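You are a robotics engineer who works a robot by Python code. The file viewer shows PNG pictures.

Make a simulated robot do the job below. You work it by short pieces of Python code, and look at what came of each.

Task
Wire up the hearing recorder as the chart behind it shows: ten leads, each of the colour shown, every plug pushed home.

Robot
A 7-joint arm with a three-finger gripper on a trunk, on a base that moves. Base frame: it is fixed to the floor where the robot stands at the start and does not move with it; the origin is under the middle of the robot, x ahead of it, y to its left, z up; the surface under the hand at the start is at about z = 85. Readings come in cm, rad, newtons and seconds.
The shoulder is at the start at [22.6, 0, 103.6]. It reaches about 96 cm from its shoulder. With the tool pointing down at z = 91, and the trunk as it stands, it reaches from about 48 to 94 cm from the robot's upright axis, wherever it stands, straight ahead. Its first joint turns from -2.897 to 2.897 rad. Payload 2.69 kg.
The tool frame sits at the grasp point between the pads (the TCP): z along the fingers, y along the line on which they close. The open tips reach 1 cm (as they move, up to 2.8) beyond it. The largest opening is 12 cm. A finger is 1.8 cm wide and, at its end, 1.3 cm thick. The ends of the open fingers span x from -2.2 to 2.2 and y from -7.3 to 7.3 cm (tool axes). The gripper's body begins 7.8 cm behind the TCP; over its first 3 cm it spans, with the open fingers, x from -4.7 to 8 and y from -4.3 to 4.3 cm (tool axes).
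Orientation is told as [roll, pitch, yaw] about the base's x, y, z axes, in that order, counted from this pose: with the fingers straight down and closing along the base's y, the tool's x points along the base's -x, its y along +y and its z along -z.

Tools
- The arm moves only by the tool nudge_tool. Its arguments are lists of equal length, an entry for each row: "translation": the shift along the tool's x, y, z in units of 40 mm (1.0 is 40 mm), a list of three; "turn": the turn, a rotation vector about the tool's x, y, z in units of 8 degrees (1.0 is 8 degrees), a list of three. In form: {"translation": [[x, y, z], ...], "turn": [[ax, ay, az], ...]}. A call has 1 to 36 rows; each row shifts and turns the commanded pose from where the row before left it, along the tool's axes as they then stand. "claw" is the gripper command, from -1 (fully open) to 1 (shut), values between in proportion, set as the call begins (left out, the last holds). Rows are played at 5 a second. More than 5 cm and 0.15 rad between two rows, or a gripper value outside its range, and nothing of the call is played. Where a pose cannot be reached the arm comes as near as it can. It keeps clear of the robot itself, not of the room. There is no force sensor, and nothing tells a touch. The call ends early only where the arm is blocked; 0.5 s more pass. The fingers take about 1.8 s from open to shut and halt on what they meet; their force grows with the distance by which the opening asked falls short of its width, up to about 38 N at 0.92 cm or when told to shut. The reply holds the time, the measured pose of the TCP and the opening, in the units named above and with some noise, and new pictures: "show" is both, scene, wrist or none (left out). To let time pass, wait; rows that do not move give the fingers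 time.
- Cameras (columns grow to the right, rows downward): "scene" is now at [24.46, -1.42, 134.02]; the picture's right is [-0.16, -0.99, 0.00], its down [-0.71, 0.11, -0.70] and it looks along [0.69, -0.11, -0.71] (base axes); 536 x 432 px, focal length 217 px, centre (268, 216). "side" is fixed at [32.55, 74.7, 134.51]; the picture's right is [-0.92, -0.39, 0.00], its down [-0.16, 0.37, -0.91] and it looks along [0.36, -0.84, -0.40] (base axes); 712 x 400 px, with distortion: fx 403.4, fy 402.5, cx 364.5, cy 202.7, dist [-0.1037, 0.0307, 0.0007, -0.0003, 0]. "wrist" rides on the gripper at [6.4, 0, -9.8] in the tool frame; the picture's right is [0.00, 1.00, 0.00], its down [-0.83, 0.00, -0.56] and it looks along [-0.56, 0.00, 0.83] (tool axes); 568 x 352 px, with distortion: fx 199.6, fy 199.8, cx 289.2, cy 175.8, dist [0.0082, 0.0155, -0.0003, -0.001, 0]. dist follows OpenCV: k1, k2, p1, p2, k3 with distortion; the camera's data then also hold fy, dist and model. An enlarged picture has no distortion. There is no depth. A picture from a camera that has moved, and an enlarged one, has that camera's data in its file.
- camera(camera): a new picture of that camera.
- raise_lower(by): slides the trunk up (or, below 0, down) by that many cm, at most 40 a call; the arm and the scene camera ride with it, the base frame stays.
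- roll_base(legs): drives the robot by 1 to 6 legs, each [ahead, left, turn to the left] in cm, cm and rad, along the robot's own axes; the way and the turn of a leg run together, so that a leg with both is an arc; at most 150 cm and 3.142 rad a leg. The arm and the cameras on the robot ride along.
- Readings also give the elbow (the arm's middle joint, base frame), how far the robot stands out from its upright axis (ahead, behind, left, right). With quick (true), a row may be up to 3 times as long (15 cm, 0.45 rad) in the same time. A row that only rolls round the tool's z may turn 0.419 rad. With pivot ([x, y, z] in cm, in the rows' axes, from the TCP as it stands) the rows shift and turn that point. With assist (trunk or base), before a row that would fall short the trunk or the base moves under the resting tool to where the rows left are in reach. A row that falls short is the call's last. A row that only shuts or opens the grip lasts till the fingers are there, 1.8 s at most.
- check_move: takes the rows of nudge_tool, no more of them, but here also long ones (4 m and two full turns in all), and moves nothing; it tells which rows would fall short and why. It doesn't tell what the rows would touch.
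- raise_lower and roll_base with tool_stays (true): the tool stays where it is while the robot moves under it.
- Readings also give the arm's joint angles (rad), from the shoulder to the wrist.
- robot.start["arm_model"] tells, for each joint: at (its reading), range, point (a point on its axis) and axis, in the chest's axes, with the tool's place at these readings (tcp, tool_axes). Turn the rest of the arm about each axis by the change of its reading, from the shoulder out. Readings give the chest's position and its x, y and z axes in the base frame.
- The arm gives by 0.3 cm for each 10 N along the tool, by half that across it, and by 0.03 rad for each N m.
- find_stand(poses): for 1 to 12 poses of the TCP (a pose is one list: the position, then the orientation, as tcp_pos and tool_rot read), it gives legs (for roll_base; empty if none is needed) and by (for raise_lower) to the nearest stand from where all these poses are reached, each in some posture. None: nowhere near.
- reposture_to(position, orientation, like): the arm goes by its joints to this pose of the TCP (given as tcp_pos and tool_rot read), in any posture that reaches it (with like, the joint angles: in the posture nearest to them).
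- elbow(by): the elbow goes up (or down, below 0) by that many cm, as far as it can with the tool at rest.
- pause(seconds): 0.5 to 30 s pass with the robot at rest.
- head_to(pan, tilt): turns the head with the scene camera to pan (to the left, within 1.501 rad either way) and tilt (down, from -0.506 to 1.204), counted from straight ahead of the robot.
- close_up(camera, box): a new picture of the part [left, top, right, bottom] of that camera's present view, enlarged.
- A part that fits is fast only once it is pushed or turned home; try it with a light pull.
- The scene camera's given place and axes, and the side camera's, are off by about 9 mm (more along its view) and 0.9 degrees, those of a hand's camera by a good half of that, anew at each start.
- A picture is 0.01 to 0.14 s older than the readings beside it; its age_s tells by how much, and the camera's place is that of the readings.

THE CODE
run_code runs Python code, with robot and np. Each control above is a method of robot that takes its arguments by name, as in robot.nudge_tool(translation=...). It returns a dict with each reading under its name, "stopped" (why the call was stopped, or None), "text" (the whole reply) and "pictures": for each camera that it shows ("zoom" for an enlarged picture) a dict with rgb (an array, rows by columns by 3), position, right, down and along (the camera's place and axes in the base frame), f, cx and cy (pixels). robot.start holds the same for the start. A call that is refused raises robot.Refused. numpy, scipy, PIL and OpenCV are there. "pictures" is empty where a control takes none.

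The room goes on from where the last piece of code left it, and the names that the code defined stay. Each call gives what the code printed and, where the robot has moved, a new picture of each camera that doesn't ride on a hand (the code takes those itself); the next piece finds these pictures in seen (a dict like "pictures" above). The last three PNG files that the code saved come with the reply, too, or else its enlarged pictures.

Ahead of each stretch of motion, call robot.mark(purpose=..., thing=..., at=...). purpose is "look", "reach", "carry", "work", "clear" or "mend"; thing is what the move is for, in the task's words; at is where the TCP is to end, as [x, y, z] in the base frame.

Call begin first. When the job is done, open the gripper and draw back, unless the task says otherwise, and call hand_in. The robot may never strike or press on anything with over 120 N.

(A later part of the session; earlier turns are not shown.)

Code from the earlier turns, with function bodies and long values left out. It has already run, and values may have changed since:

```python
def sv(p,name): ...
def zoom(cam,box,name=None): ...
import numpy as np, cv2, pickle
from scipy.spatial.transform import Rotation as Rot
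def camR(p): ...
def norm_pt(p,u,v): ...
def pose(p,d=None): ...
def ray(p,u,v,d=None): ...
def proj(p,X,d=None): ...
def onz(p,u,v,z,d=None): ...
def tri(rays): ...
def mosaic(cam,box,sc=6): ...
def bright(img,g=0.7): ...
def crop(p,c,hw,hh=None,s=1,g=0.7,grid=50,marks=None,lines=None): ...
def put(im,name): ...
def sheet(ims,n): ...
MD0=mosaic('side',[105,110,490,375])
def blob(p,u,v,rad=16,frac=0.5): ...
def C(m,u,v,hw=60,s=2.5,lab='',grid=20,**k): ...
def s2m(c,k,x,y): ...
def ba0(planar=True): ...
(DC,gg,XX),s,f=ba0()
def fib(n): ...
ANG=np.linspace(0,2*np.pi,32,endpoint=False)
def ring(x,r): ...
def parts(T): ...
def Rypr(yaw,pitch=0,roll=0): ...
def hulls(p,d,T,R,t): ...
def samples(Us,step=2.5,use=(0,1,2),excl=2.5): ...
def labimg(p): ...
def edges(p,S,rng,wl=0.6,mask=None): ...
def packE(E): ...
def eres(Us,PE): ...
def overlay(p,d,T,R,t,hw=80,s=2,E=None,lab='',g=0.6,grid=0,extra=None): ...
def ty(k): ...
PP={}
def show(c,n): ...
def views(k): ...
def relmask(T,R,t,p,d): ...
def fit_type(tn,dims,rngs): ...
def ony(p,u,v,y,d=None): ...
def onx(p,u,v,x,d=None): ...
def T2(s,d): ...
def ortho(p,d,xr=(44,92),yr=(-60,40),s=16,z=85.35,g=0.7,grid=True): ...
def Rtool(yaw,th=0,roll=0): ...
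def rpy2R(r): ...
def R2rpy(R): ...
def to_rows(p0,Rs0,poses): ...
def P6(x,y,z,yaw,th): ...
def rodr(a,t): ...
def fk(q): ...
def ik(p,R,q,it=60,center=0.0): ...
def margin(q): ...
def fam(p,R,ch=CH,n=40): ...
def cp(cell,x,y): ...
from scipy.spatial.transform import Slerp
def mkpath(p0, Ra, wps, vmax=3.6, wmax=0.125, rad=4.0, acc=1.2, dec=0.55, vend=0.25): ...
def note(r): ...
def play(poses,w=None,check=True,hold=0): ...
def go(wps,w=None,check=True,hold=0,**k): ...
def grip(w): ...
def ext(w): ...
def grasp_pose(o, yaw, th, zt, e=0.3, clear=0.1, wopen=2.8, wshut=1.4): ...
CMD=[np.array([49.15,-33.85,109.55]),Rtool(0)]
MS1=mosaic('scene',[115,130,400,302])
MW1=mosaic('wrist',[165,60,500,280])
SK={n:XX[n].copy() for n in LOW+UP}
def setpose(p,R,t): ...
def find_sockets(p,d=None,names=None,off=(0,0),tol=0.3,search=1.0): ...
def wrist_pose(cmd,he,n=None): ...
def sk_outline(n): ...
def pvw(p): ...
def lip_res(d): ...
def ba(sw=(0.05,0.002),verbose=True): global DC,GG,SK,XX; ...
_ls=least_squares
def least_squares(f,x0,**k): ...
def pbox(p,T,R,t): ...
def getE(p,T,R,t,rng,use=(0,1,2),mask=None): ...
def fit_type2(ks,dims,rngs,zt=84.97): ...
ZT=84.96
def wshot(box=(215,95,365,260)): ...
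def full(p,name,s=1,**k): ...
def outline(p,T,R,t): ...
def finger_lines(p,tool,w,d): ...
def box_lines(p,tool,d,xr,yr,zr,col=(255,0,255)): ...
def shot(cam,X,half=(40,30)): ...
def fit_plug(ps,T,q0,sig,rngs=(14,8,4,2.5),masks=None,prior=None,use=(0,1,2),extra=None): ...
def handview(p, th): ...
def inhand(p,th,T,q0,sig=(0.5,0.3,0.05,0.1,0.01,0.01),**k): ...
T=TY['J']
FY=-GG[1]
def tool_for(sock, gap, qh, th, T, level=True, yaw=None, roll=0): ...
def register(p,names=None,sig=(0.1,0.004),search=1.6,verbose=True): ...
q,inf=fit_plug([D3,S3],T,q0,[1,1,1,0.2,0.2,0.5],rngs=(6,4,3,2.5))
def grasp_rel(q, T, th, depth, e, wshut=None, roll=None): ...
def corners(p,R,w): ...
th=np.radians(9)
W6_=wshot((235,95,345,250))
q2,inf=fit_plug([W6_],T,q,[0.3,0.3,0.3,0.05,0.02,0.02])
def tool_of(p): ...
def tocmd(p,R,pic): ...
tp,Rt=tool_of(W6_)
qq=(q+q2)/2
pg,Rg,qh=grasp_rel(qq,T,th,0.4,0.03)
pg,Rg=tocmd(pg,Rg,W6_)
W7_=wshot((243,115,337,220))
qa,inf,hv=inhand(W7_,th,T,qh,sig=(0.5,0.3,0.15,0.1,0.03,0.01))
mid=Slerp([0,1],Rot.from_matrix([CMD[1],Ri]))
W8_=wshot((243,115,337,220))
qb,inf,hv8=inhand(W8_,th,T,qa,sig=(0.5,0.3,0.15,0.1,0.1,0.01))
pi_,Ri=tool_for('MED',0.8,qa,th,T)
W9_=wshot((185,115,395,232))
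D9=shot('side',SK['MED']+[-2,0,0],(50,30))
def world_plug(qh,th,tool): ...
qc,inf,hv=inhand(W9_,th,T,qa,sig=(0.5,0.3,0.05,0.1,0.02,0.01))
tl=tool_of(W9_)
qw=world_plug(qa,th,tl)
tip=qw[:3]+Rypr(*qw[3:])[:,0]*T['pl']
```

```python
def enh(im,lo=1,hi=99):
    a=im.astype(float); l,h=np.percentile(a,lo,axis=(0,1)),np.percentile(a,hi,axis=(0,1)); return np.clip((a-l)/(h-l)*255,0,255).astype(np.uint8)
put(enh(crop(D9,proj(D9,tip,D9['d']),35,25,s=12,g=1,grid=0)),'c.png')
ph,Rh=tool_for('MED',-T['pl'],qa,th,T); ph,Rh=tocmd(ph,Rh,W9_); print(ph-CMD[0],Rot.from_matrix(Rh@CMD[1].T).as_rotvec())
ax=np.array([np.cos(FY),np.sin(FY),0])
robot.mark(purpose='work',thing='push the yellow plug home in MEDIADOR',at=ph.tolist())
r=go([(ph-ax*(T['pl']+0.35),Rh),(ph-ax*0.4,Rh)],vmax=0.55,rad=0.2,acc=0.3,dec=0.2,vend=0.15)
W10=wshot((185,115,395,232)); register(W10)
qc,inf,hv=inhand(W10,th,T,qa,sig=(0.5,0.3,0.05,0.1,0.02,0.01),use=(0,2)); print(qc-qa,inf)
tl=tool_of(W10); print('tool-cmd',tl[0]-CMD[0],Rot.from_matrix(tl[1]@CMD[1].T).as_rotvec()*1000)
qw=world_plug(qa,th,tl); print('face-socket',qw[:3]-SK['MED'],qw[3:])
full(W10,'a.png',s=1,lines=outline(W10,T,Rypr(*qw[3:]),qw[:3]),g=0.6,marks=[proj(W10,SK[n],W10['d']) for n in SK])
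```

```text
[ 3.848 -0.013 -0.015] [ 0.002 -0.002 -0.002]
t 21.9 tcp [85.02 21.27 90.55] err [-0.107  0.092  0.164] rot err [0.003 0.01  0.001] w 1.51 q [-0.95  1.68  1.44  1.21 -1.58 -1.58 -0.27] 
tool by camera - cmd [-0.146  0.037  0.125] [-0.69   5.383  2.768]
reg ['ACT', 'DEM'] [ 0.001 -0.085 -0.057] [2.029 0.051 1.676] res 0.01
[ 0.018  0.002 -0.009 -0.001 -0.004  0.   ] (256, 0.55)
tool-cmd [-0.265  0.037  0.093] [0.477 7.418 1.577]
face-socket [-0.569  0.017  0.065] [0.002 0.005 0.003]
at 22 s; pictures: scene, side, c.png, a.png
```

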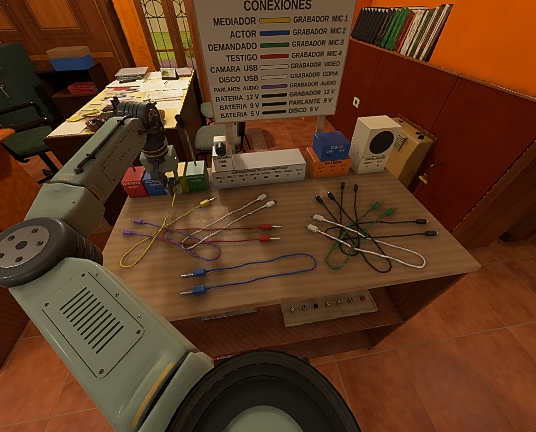

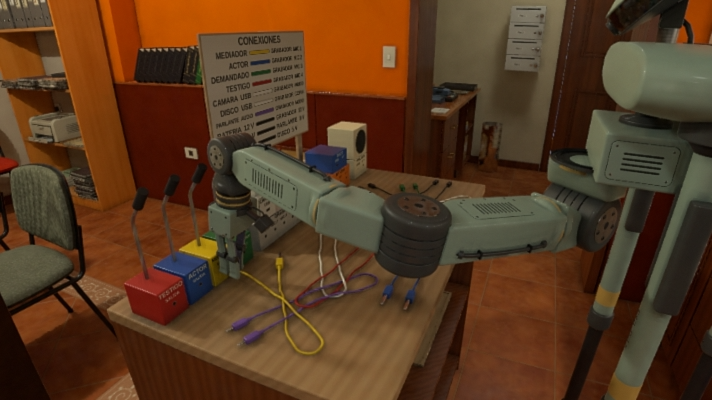

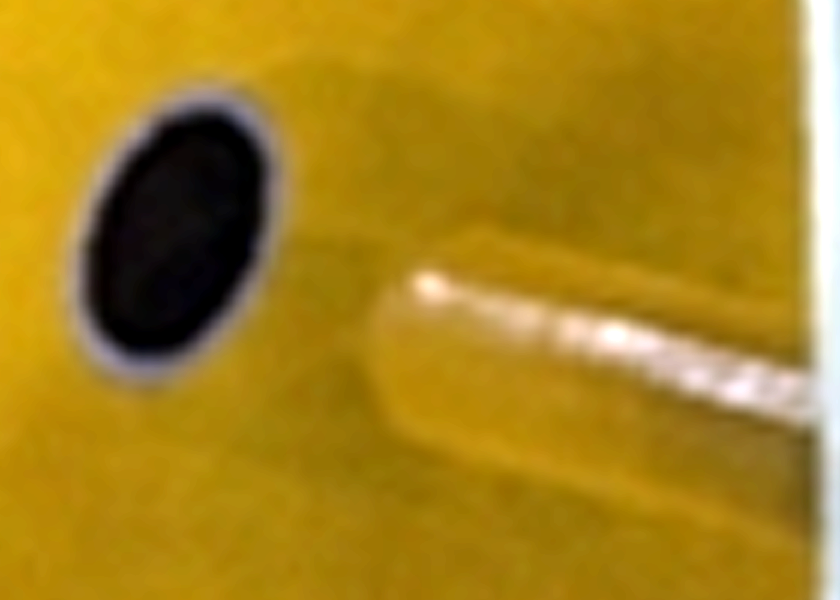

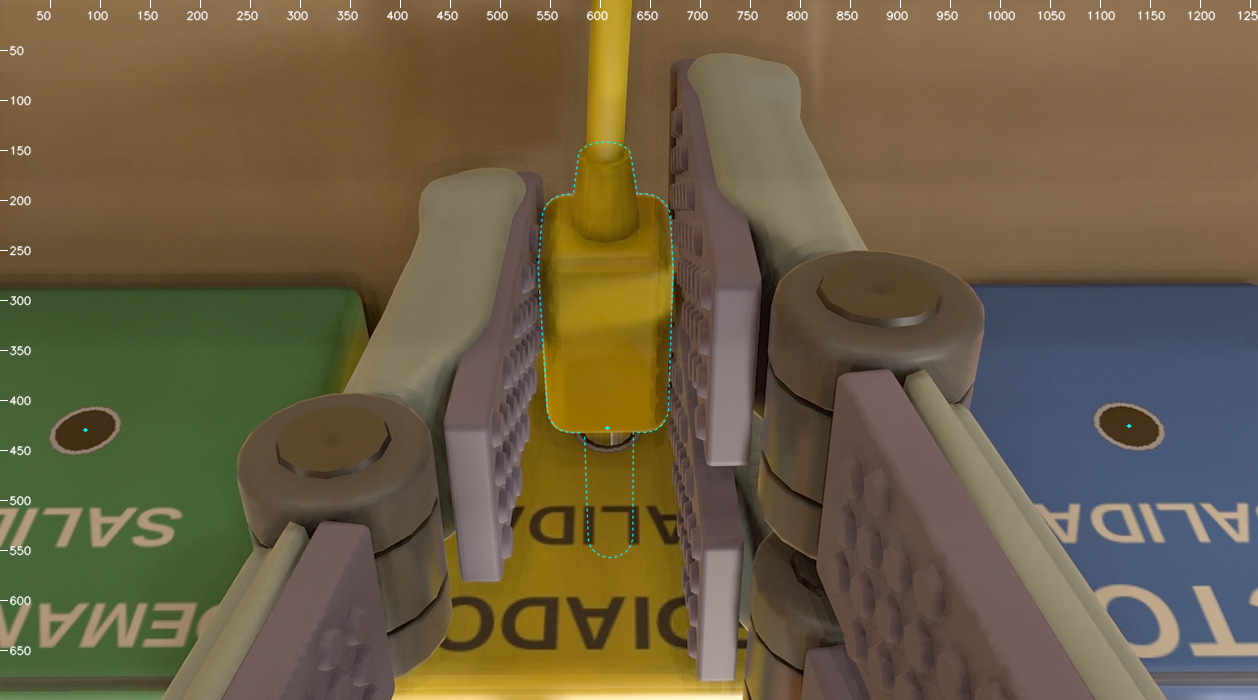

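```python
r=go([(ph+ax*0.25-[0,0,0.03],Rh)],vmax=0.3,acc=0.3,dec=0.2,vend=0.15)
W11=wshot((185,115,395,232)); register(W11,sig=(0.2,0.006))
qc,inf,hv=inhand(W11,th,T,qa,sig=(0.5,0.3,0.05,0.1,0.02,0.01),use=(0,2)); print(qc-qa,inf)
tl=tool_of(W11); print('tool-cmd',tl[0]-CMD[0],Rot.from_matrix(tl[1]@CMD[1].T).as_rotvec()*1000)
qw=world_plug(qc,th,tl); print('face-socket',qw[:3]-SK['MED'],qw[3:])
full(W11,'a.png',s=1,lines=outline(W11,T,Rypr(*qw[3:]),qw[:3]),g=0.6,marks=[proj(W11,SK[n],W11['d']) for n in SK])
D11=shot('side',SK['MED']+[-2,0,0],(50,30)); register(D11,sig=(0.01,0.0003))
put(crop(D11,proj(D11,SK['MED']+[-1.5,0,0],D11['d']),160,120,s=3,lines=outline(D11,T,Rypr(*qw[3:]),qw[:3]),g=0.6,grid=20),'b.png')
```

```text
t 23.0 tcp [85.53 21.12 90.63] err [-0.247 -0.06   0.274] rot err [0.003 0.01  0.001] w 1.51 q [-0.93  1.68  1.44  1.18 -1.58 -1.58 -0.26] 
tool by camera - cmd [-0.217 -0.144  0.185] [-0.475  6.619  6.458]
reg ['ACT', 'DEM'] [ 0.125 -0.134 -0.061] [1.802 2.124 3.402] res 0.01
[ 0.021 -0.    -0.015 -0.002 -0.006  0.001] (257, 0.51)
tool-cmd [-0.375  0.004  0.124] [3.383 8.444 5.404]
face-socket [-0.011  0.002  0.048] [0.004 0.    0.006]
reg ['ACT', 'DEM'] [-0.     0.001 -0.001] [-0.065 -0.002 -0.006] res 0.1
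at 23 s; pictures: scene, side, a.png, b.png
```

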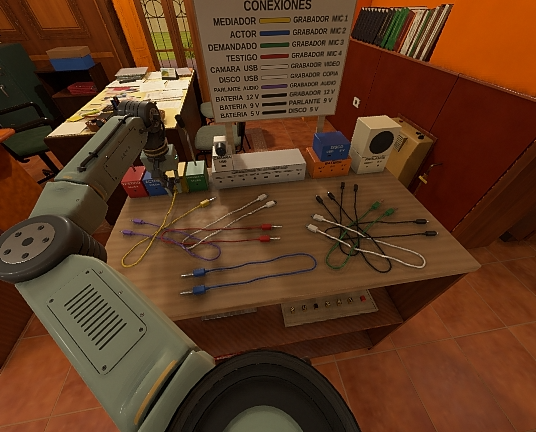

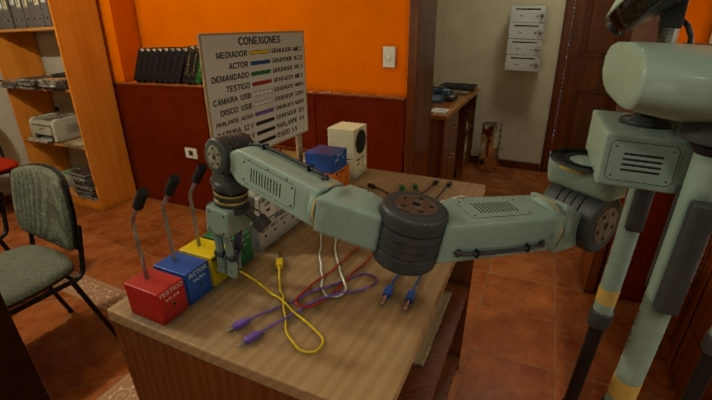

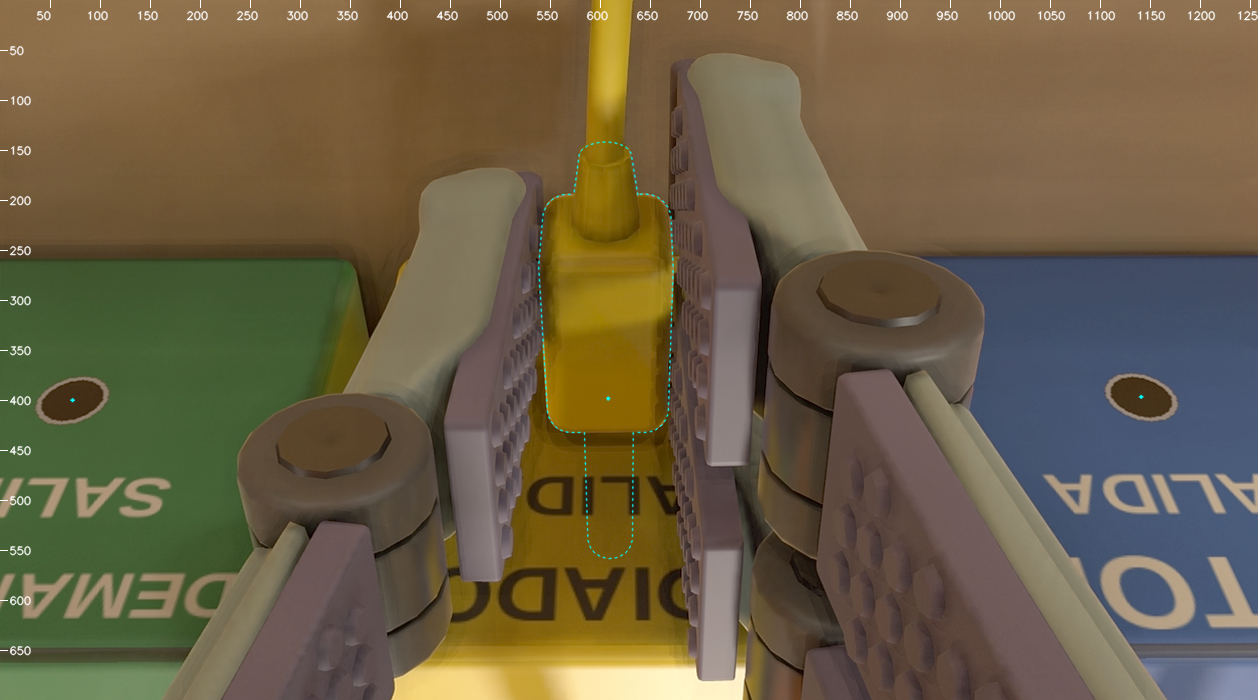

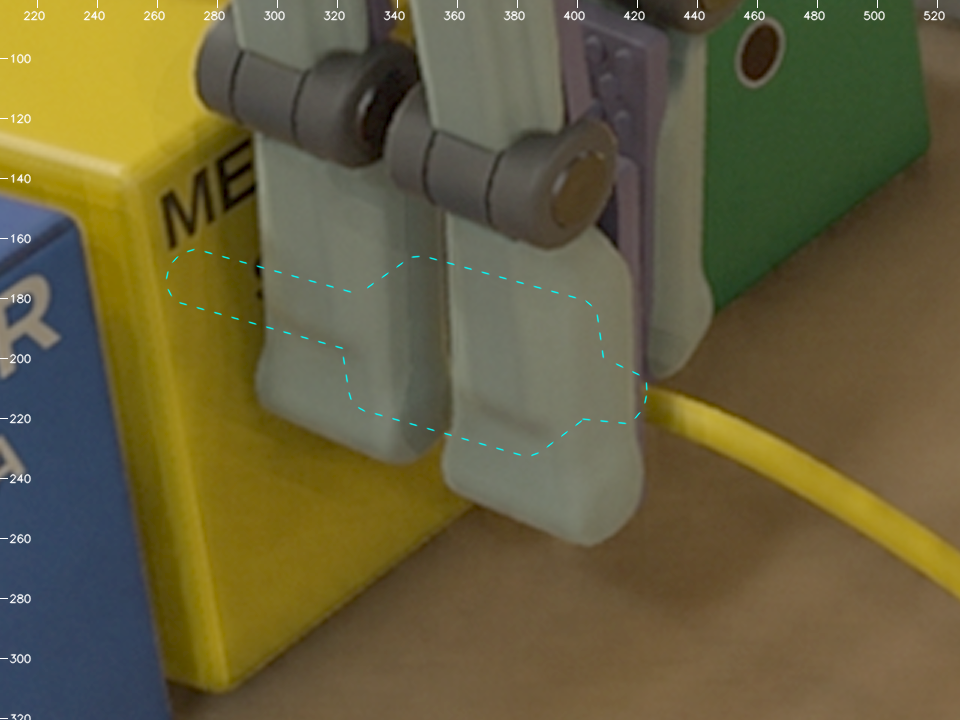

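```python
r=go([(ph+ax*0.45-[0,0,0.06],Rh)],vmax=0.3,acc=0.3,dec=0.2,vend=0.15)
W12=wshot((185,115,395,232)); register(W12,sig=(0.2,0.006))
qc,inf,hv=inhand(W12,th,T,qa,sig=(0.5,0.3,0.05,0.1,0.02,0.01),use=(0,2)); print(qc-qa,inf)
tl=tool_of(W12); print('tool-cmd',tl[0]-CMD[0],Rot.from_matrix(tl[1]@CMD[1].T).as_rotvec()*1000)
qw=world_plug(qc,th,tl); print('face-socket',qw[:3]-SK['MED'],qw[3:])
put(sheet([crop(W11,(610,430),170,170,s=2,g=0.5),crop(W12,(610,430),170,170,s=2,g=0.5)],2),'a.png')
print(find_sockets(W11,W11['d']),find_sockets(W12,W12['d']))
```

```text
t 23.4 tcp [85.54 21.12 90.63] err [-0.437 -0.06   0.304] rot err [0.003 0.011 0.001] w 1.51 q [-0.93  1.68  1.44  1.17 -1.58 -1.58 -0.26] 
tool by camera - cmd [-0.422 -0.149  0.222] [-0.655  8.284  6.172]
reg ['ACT', 'DEM'] [ 0.13  -0.13  -0.053] [1.747 2.204 3.054] res 0.01
[ 0.016  0.001 -0.013 -0.001 -0.003  0.001] (256, 0.56)
tool-cmd [-0.57   0.006  0.159] [ 3.026 10.052  5.425]
face-socket [-0.015  0.005  0.051] [0.005 0.005 0.006]
{'ACT': array([1140.7  ,  396.321]), 'DEM': array([ 72.117, 399.689])} {'ACT': array([1140.621,  396.396]), 'DEM': array([ 72.025, 399.472])}
at 23 s; pictures: scene, side, a.png
```

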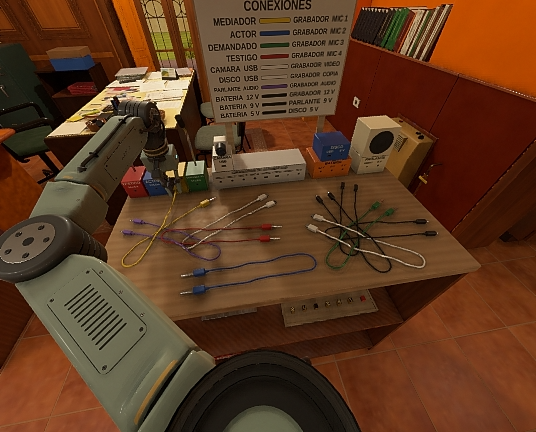

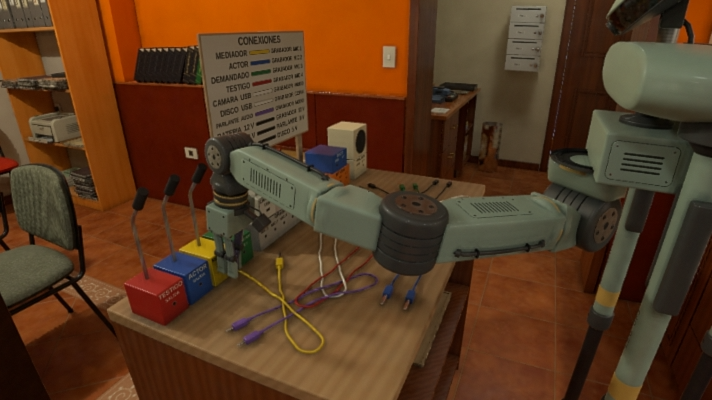

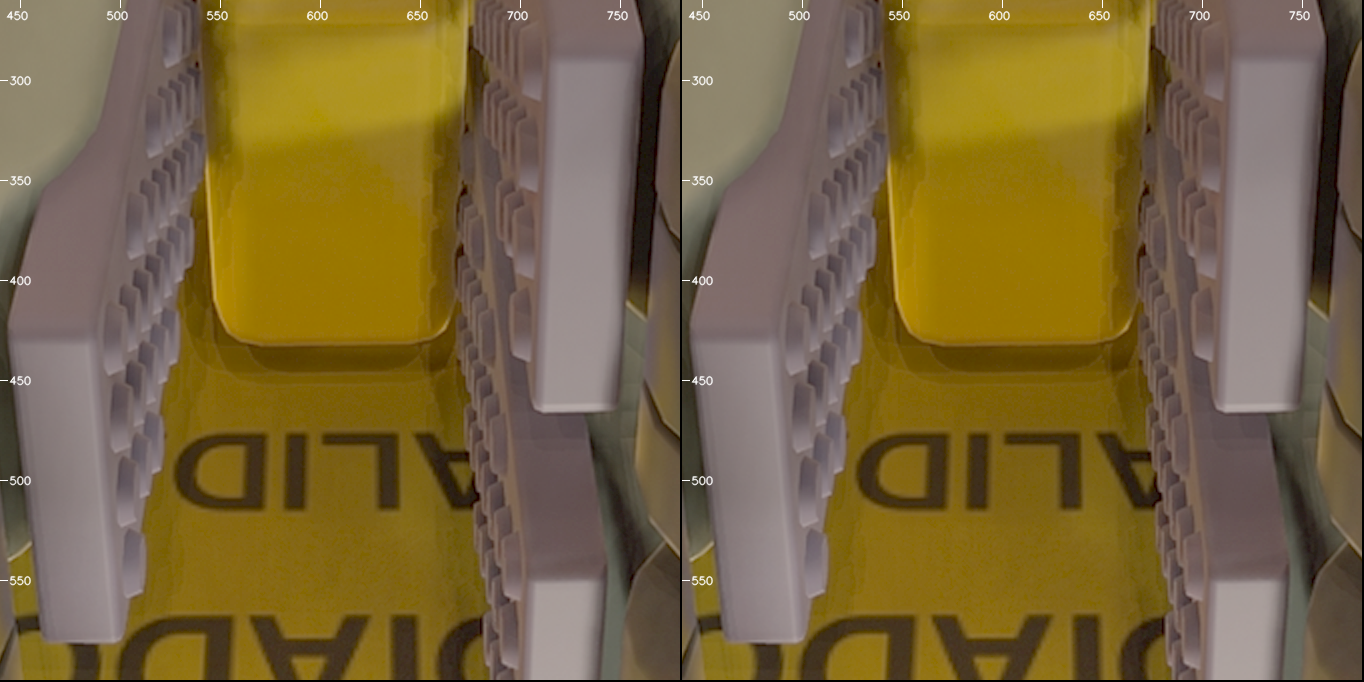

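```python
def release(ph,Rh,wopen,then,**k):
    # take the push off, let go, and leave along 'then' in one call
    rows=[(ph-ax*0.04,Rh)]*3
    return play(rows+mkpath(ph-ax*0.04,Rh,then,**k),w=wopen)
# lens model
def cyl(xf,yc,zc,r,xb=90.0,c=0.25):
    return np.vstack([ring(xb,r),ring(xf+c,r),ring(xf+c*0.3,r-c*0.3),ring(xf,r-c)])+[0,yc,zc]
x=np.array([86.8,4.32,100.2,1.5])
for rng in (10,6,4,3):
    PE=[]
    for p in (MD0,MS1,MW1):
        U=proj(p,cyl(*x),p['d']); f0=proj(p,[x[0],x[1],x[2]],p['d']); b0=proj(p,[90,x[1],x[2]],p['d']); e=(b0-f0)/np.linalg.norm(b0-f0)
        E=edges(p,samples([U],use=(0,)),rng,mask=lambda i,q,n:n@e>0.3); PE.append(packE(E))
    x=_ls(lambda x:np.concatenate([eres([proj(p,cyl(*x),p['d'])],E) for p,E in zip((MD0,MS1,MW1),PE)]),x,loss='cauchy',f_scale=1).x
print('lens',x); LENS=x.copy()
ims=[]
for p,hw,s in ((MD0,90,2.2),(MS1,70,2.8),(MW1,150,1.3)):
    U=proj(p,cyl(*x),p['d']); L=[(q-np.array([-n[1],n[0]]),q+np.array([-n[1],n[0]])) for i,q,n in samples([U],step=5,use=(0,))]
    ims.append(crop(p,U.mean(0),hw,s=s,lines=L,grid=0,g=0.6))
put(sheet(ims,3),'a.png')
th1=np.radians(13)
pg,Rg=grasp_pose(PP['Y1'][:3],PP['Y1'][3],th1,ZT,e=0.03,clear=0.07,wopen=2.4,wshut=1.47); print(pg)
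robot.mark(purpose='clear',thing='yellow plug in MEDIADOR',at=(ph+[-1.5,0,4]).tolist())
mid=Slerp([0,1],Rot.from_matrix([Rh,Rg]))
r=release(ph,Rh,2.4,[(ph+[-0.9,0,2.6],Rh),(ph+[-3.5,-2.5,4],mid(0.3).as_matrix())],vmax=2.2,rad=1.5,vend=1.2)
robot.mark(purpose='reach',thing='yellow lead, second plug',at=pg.tolist())
r=go([(pg+[0,0.5,5],mid(0.95).as_matrix()),(pg+[0,0,2.4],Rg)],vmax=2.4,rad=2.5,acc=2)
W13=wshot((235,95,345,250)); register(W13)
q,inf=fit_plug([W13],T,PP['Y1'],[1,1,0.1,0.2,0.02,0.01]); print(q,q-PP['Y1'],inf)
full(W13,'b.png',s=1,lines=outline(W13,T,Rypr(*q[3:]),q[:3]),g=0.6)
D13=shot('side',SK['MED']+[-2,0,0],(50,30)); register(D13,sig=(0.01,0.0003))
qs=np.r_[SK['MED'],FY,0,0]
put(crop(D13,proj(D13,SK['MED']+[-1.5,0,0],D13['d']),100,70,s=5,lines=outline(D13,T,Rypr(*qs[3:]),qs[:3]),g=0.6,grid=20),'c.png')
```

```text
lens [ 86.61    4.31  100.108   1.585]
[79.702 13.133 88.227]
t 25.5 tcp [81.98 18.68 94.38] err [-0.047  0.001 -0.006] rot err [ 0.003 -0.001  0.005] w 2.41 q [-1.03  1.72  1.38  1.35 -1.68 -1.61 -0.04] 
t 27.5 tcp [79.61 13.21 90.7 ] err [-0.092  0.077  0.073] rot err [ 0.004  0.002 -0.   ] w 2.41 q [-1.04  1.62  1.35  1.47 -1.72 -1.61  0.58] 
tool by camera - cmd [ 0.003 -0.014  0.163] [4.673 1.708 3.965]
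reg ['M2'] [-0.036  0.006  0.   ] [-0.234 -1.348  0.448] res 0.01
[81.254 10.768 85.725 -1.006  0.004 -0.03 ] [0.13  0.028 0.043 0.029 0.006 0.006] (332, 0.24)
reg ['ACT', 'DEM'] [-0.     0.001 -0.001] [-0.07  -0.008 -0.006] res 0.09
at 28 s; pictures: scene, side, a.png, b.png, c.png
```

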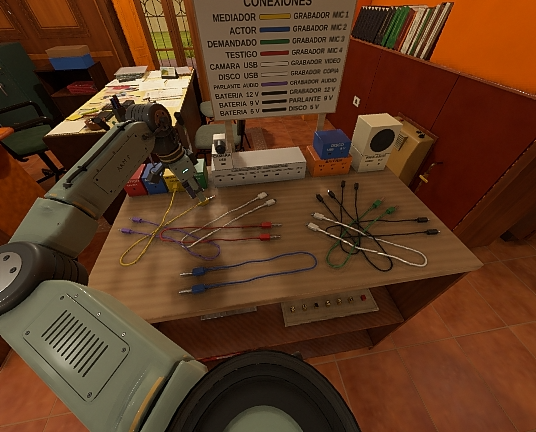

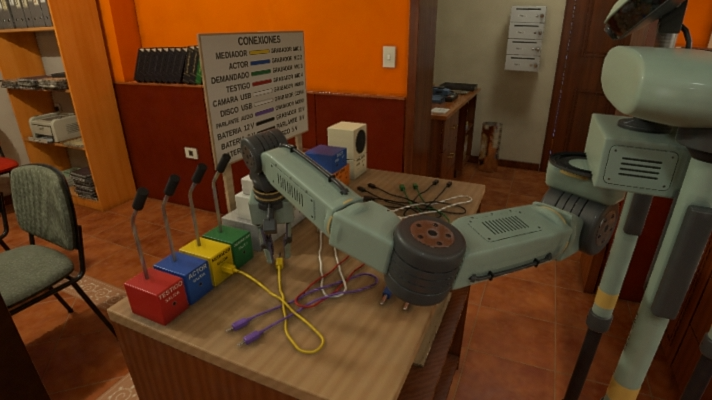

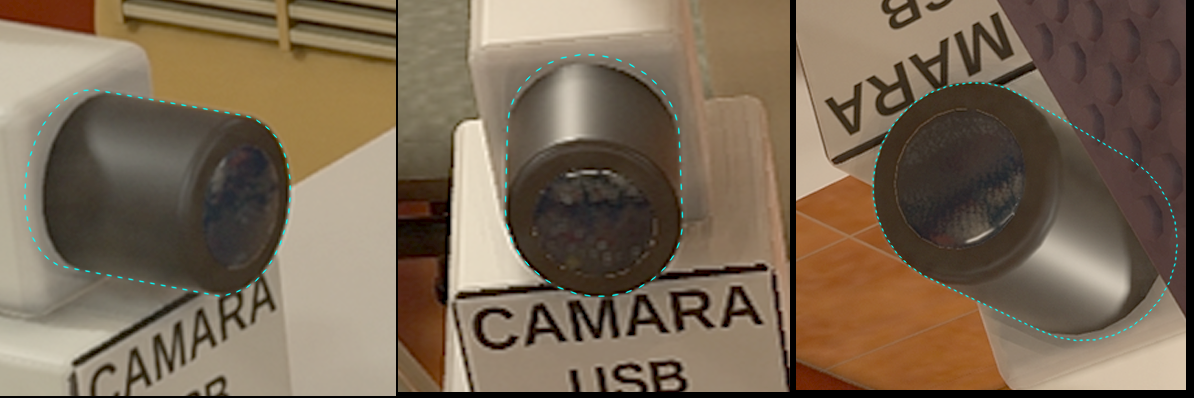

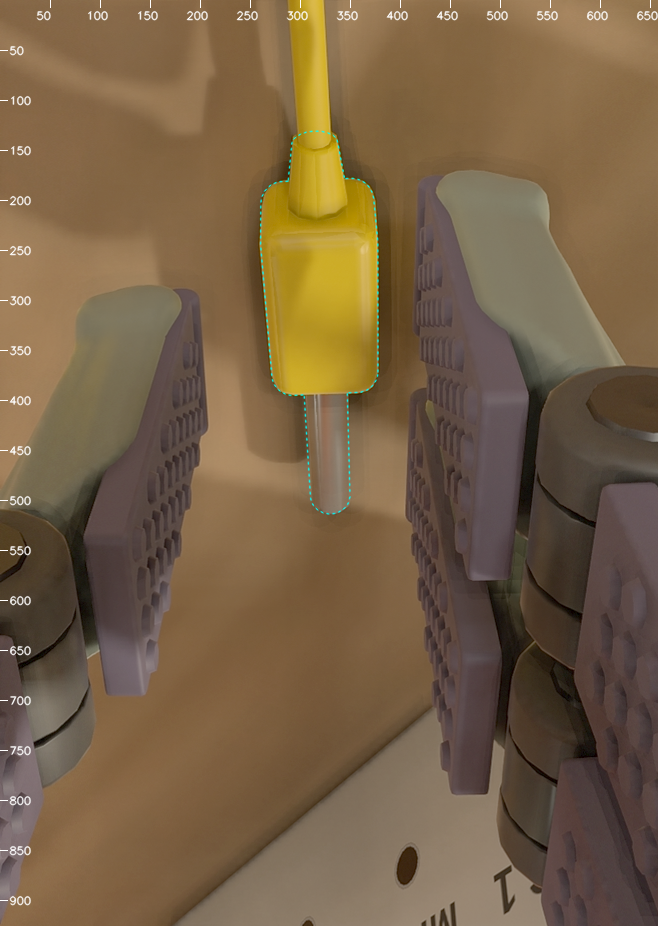

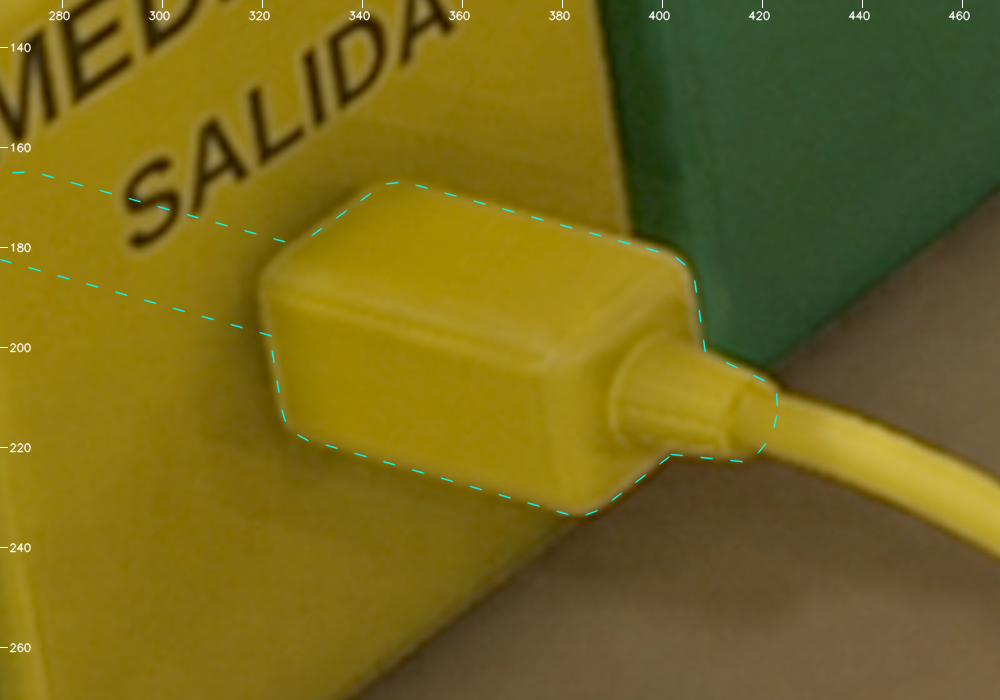

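```python
th=np.radians(12)
def table_grasp(q,T,th,e,pic,wopen,clear=0.03,ztab=None):
    # th is the lean against the plug; the lowest finger corner stays 'clear' above the table
    qq=np.array(q,float); qq[5]=0
    p,R,qh=grasp_rel(qq,T,th,0.0,e); zt=ZT if ztab is None else ztab
    dz=corners(p,R,wopen)[:,2].min()-(zt+clear)
    depth=dz/np.cos(qq[4]); p,R,qh=grasp_rel(qq,T,th,depth,e); print('depth',round(depth,2))
    return tocmd(p,R,pic)+(qh,)
tp,Rt=tool_of(W13); print(tp-CMD[0])
pg,Rg,qh=table_grasp(q,T,th,0.0,W13,2.4,ztab=q[2]-T['H']/2); print(pg,pg-CMD[0],qh)
r=go([(pg,Rg)],vmax=1.2,dec=0.35,vend=0.15)
r=grip(0.3)
W14=wshot((243,115,337,220))
qa,inf,hv=inhand(W14,th,T,qh,sig=(0.5,0.3,0.08,0.1,0.01,0.01)); print(qh,qa,inf)
full(W14,'a.png',s=1.3,lines=outline(hv,T,Rypr(*qa[3:]),qa[:3]),g=0.6)
def boxpts(xr,yr,zr,step=0.2):
    g=[np.linspace(a,b,max(2,int(abs(b-a)/step)+1)) for a,b in (xr,yr,zr)]; P=np.stack(np.meshgrid(*g,indexing='ij'),-1)
    m=np.zeros(P.shape[:3],bool); m[[0,-1]]=True; m[:,[0,-1]]=True; m[:,:,[0,-1]]=True; return P[m]
BODY={'body':boxpts((-2.7,2.7),(-4.3,4.3),(-13.8,-7.9)),'box':boxpts((-4.7,-2.7),(-1.6,1.6),(-12.7,-8.85)),
      'ring':np.vstack([np.c_[3.5*np.cos(ANG),3.5*np.sin(ANG),np.full(32,z)] for z in np.arange(-18,-12.9,0.5)])}
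def d_lens(P):
    a=np.hypot(P[:,1]-LENS[1],P[:,2]-LENS[2])-LENS[3]; b=LENS[0]-P[:,0]
    return np.where((a<0)&(b<0),np.maximum(a,b),np.hypot(np.maximum(a,0),np.maximum(b,0)))
def d_box(P,lo,hi):
    q=np.maximum(np.array(lo)-P,P-np.array(hi)); return np.linalg.norm(np.maximum(q,0),axis=1)+np.minimum(q.max(1),0)
def clearance(p,R):
    o={}
    for k,B in BODY.items():
        P=B@R.T+p
        o[k]=dict(lens=d_lens(P).min(),cam=d_box(P,(88.1,1.1,92),(95,7.5,98.3)).min(),spk=d_box(P,(88.25,-55.3,85),(98,-42.9,103)).min(),disk=d_box(P,(88.18,-38.9,92),(96,-27.9,98.5)).min())
    return {k:{a:round(float(b),2) for a,b in v.items() if b<2} for k,v in o.items()}
for ro in (0,-6,-9,-12): print(ro,clearance(*tool_for('M1',-T['pl'],qa,th,T,roll=np.radians(ro))))
```

```text
[-0.038 -0.046  0.169]
depth 0.21
[79.845 13.099 88.013] [ 0.142 -0.034 -2.614] [ 2.716  0.    -2.446  0.     0.     0.   ]
t 28.6 tcp [79.95 13.03 88.24] err [ 0.105 -0.069  0.227] rot err [ 0.002 -0.002  0.   ] w 2.41 q [-1.03  1.59  1.38  1.48 -1.68 -1.58  0.55] 
t 29.6 tcp [80.03 13.24 88.12] err [0.185 0.141 0.107] rot err [ 0.005 -0.007  0.001] w 1.52 q [-1.04  1.59  1.38  1.48 -1.68 -1.58  0.55] 
tool by camera - cmd [ 0.111 -0.003  0.19 ] [ 2.414 -4.99   4.932]
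[ 2.716  0.    -2.446  0.     0.     0.   ] [ 2.647 -0.024 -2.388 -0.006  0.     0.   ] (351, 0.21)
0 {'body': {'lens': 0.15, 'cam': 1.7}, 'box': {'lens': -1.16, 'cam': 1.78}, 'ring': {}}
-6 {'body': {'lens': 0.14, 'cam': 1.73}, 'box': {'lens': 0.08, 'cam': 1.72}, 'ring': {}}
-9 {'body': {'lens': 0.14, 'cam': 1.72}, 'box': {'lens': 0.69, 'cam': 1.72}, 'ring': {}}
-12 {'body': {'lens': 0.15, 'cam': 1.73}, 'box': {'lens': 1.31, 'cam': 1.76}, 'ring': {}}
at 30 s; pictures: scene, side, a.png
```

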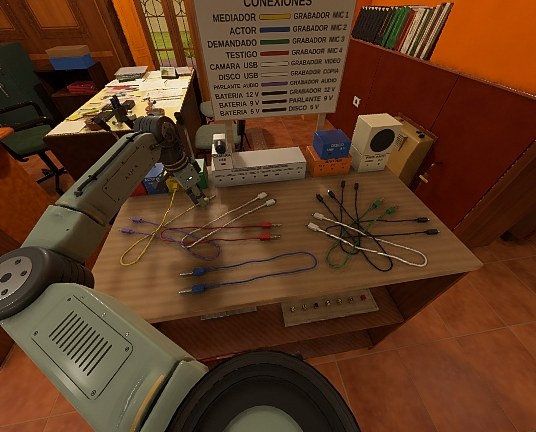

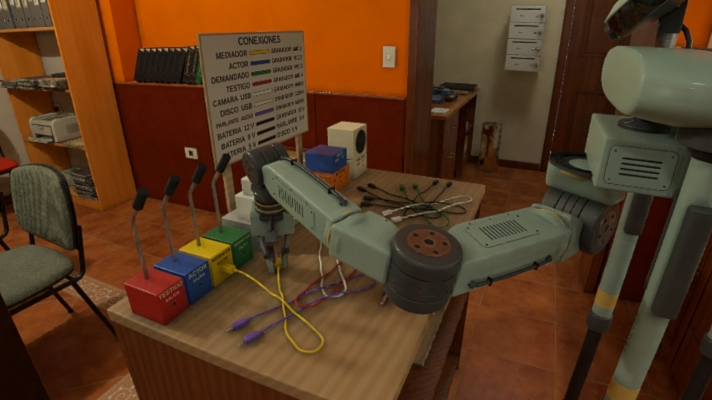

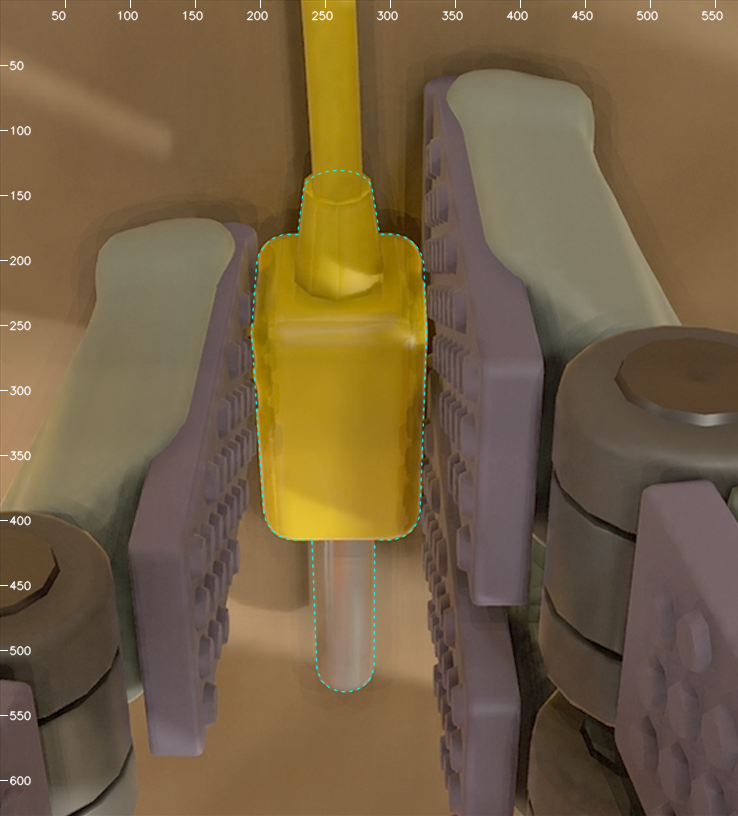

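```python
def tool_for(sock,gap,qh,th,T,roll=0,pitch=0):
    # tool pose that puts the plug's tip 'gap' before the face, on the socket's axis
    Rp=Rypr(FY,pitch,roll); tip=SK[sock]-ax*gap; o=tip-Rp[:,0]*T['pl']
    A=Rp@Rypr(*qh[3:]).T
    return o-A@qh[:3],A@Rtool(0,th)
ro=np.radians(-9); qa=(qa+np.r_[qh[0],qa[1],qh[2],qa[3:]])/2
pi_,Ri=tool_for('M1',0.8,qa,th,T,roll=ro,pitch=-0.008)
robot.mark(purpose='carry',thing='yellow lead to MIC 1',at=tool_for('M1',-T['pl'],qa,th,T,roll=ro)[0].tolist())
mid=Slerp([0,1],Rot.from_matrix([CMD[1],Ri]))
r=go([(CMD[0]+[0,-0.3,2.6],mid(0.08).as_matrix()),(pi_+[-1.5,0.8,0.4],mid(0.9).as_matrix()),(pi_,Ri)],vmax=1.8,wmax=0.1,rad=1.5,dec=0.35,vend=0.15)
def preinsert(sock,qa,th,T,box=(160,115,420,240),roll=0,pitch=0,name='a.png',free=False):
    W=wshot(box); o=register(W)
    qc,inf,hv=inhand(W,th,T,qa,sig=(0.5,0.3,0.05,0.1,0.02,0.01) if not free else (0.5,0.3,0.3,0.2,0.2,0.02)); print('in hand',qc,'shift',qc-qa,inf)
    tl=tool_of(W); print('tool-cmd',tl[0]-CMD[0],Rot.from_matrix(tl[1]@CMD[1].T).as_rotvec()*1000)
    qw=world_plug(qc,th,tl); tip=qw[:3]+Rypr(*qw[3:])[:,0]*T['pl']; print('tip-socket',tip-SK[sock],'ypr',qw[3:])
    full(W,name,s=0.9,lines=outline(W,T,Rypr(*qw[3:]),qw[:3]),g=0.6,marks=[proj(W,SK[n],W['d']) for n in SK])
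    return W,qc,qw
W15,qc,qw=preinsert('M1',qa,th,T)
def sidecheck(sock,qw,T,name='b.png'):
    D=shot('side',SK[sock]+[-2,0,0],(50,30)); register(D,sig=(0.01,0.0003),verbose=False)
    c=proj(D,SK[sock]+[-1.2,0,0],D['d']); a=crop(D,c,60,45,s=6,g=0.6,grid=0,lines=outline(D,T,Rypr(*qw[3:]),qw[:3])); b=enh(crop(D,c,60,45,s=6,g=0.8,grid=0))
    put(sheet([a,b],2),name); return D
D15=sidecheck('M1',qw,T)
```

```text
t 32.9 tcp [81.77  6.77 90.57] err [0.129 0.088 0.114] rot err [-0.001  0.001  0.001] w 1.52 q [-0.97  1.64  1.39  1.57 -1.65 -1.48 -0.64] 
tool by camera - cmd [0.124 0.079 0.093] [-2.171  1.278  6.13 ]
reg ['DEM', 'M1', 'M3'] [-0.024 -0.029 -0.086] [ 0.976 -2.418  3.039] res 0.14
in hand [ 2.68  -0.035 -2.423 -0.012 -0.005  0.   ] shift [-0.001 -0.011 -0.006 -0.006 -0.005 -0.   ] (356, 0.24)
tool-cmd [0.033 0.03  0.131] [-1.655  1.638  2.175]
tip-socket [-0.771  0.01   0.136] ypr [-0.    -0.012 -0.159]
at 33 s; pictures: scene, side, a.png, b.png
```

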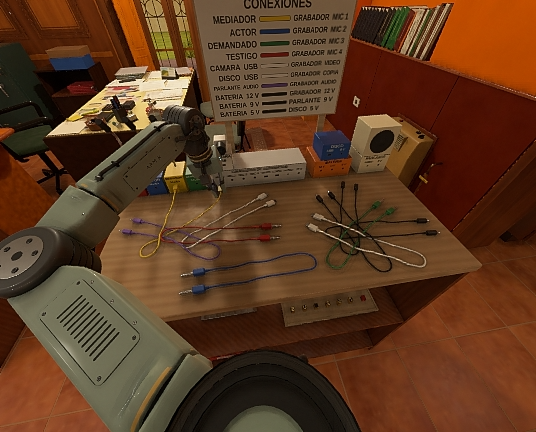

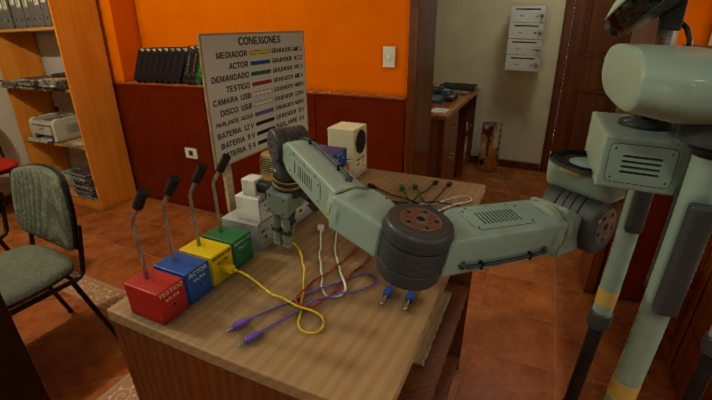

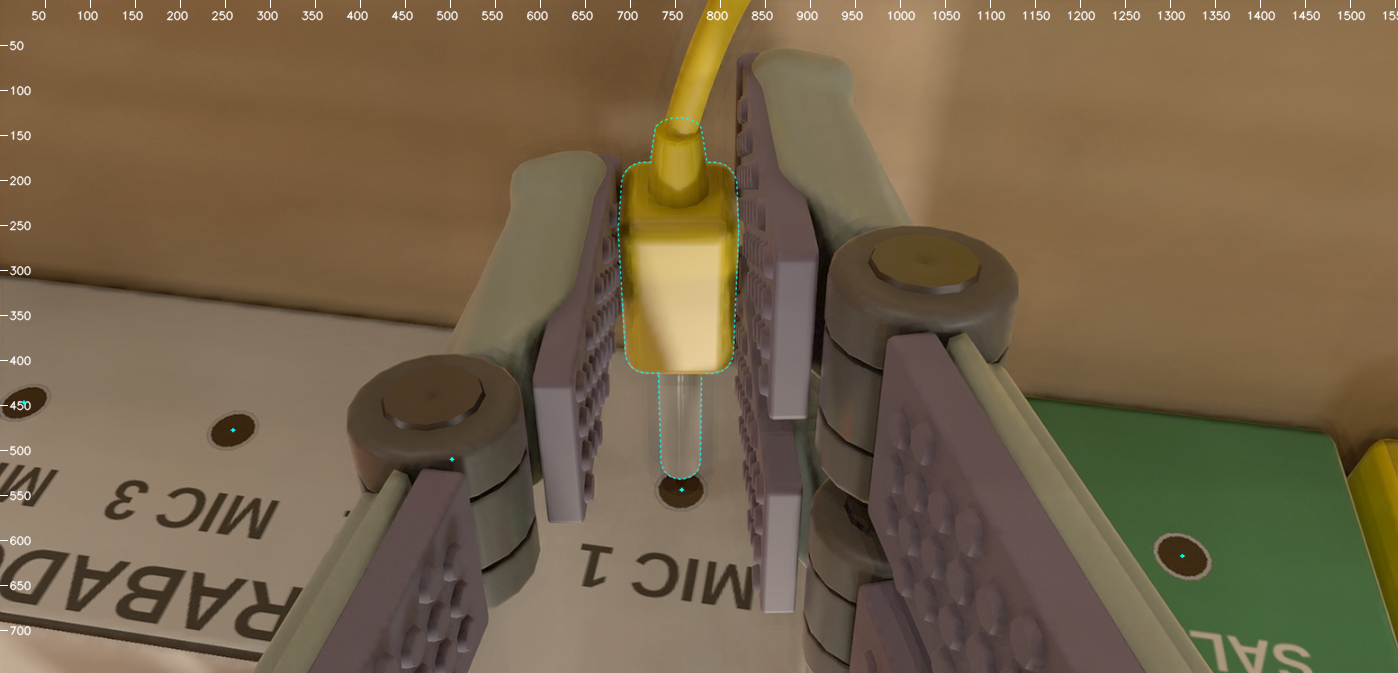

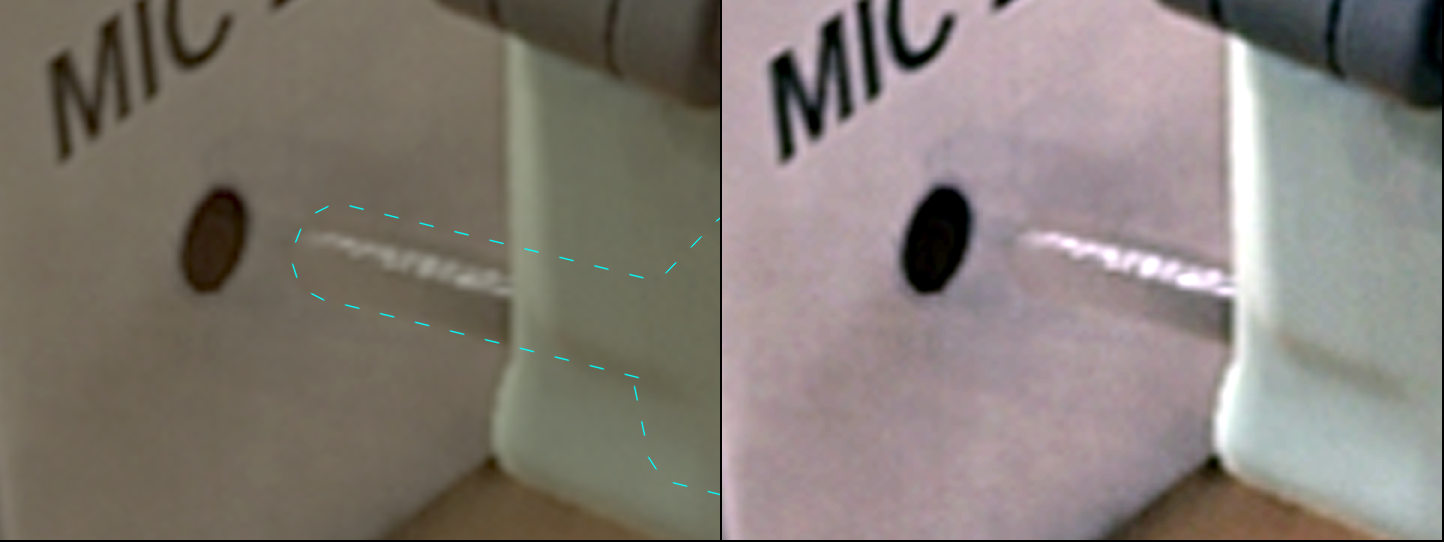

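```python
def insert(sock,qc,th,T,W,label,roll=0,pitch=0,over=0.38,dz=0,vmax=0.6):
    pe,Re=tocmd(*tool_for(sock,0.3,qc,th,T,roll=roll,pitch=pitch),W)
    ph,Rh=tocmd(*tool_for(sock,-T['pl'],qc,th,T,roll=roll,pitch=pitch),W); pe=pe+[0,0,dz]; ph=ph+[0,0,dz]
    robot.mark(purpose='work',thing=label,at=ph.tolist())
    rows=mkpath(CMD[0],CMD[1],[(pe,Re),(ph+ax*over-[0,0,0.04],Rh)],vmax=vmax,rad=0.15,acc=0.12,dec=0.12,vend=0.2)
    play(rows); return ph,Rh
def athome(sock,qc,th,T,box=(160,115,420,225),name='a.png',s=0.9):
    W=wshot(box); register(W,sig=(0.2,0.006))
    qd,inf,hv=inhand(W,th,T,qc,sig=(0.5,0.3,0.05,0.1,0.03,0.01),use=(0,2)); print('shift in hand',qd-qc,inf)
    tl=tool_of(W); print('tool-cmd',tl[0]-CMD[0],Rot.from_matrix(tl[1]@CMD[1].T).as_rotvec()*1000)
    qw=world_plug(qd,th,tl); print('face-socket',qw[:3]-SK[sock],qw[3:],clearance(*tl))
    full(W,name,s=s,lines=outline(W,T,Rypr(*qw[3:]),qw[:3]),g=0.6,marks=[proj(W,SK[n],W['d']) for n in SK]); return W,qd,qw
ph,Rh=insert('M1',qc,th,T,W15,'push the yellow plug home in MIC 1',roll=ro,pitch=-0.008)
W16,qd,qw=athome('M1',qc,th,T)
```

```text
t 34.9 tcp [85.36  6.69 90.54] err [-0.382  0.029  0.235] rot err [-0.004  0.001 -0.005] w 1.52 q [-0.87  1.66  1.41  1.4  -1.65 -1.48 -0.56] 
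tool by camera - cmd [-0.313 -0.021  0.342] [-3.877  0.96  -0.726]
reg ['DEM', 'M2', 'M3'] [ 0.106 -0.139  0.008] [ 2.327 -0.652  1.395] res 0.06
shift in hand [ 0.016 -0.001  0.007  0.002 -0.015 -0.002] (253, 0.45)
tool-cmd [-0.424  0.055  0.204] [-3.343  3.036 -2.512]
face-socket [-0.066  0.01   0.013] [ 0.002 -0.021 -0.161] {'body': {'lens': 0.27, 'cam': 1.85}, 'box': {'lens': 0.73, 'cam': 1.79}, 'ring': {}}
at 35 s; pictures: scene, side, a.png
```

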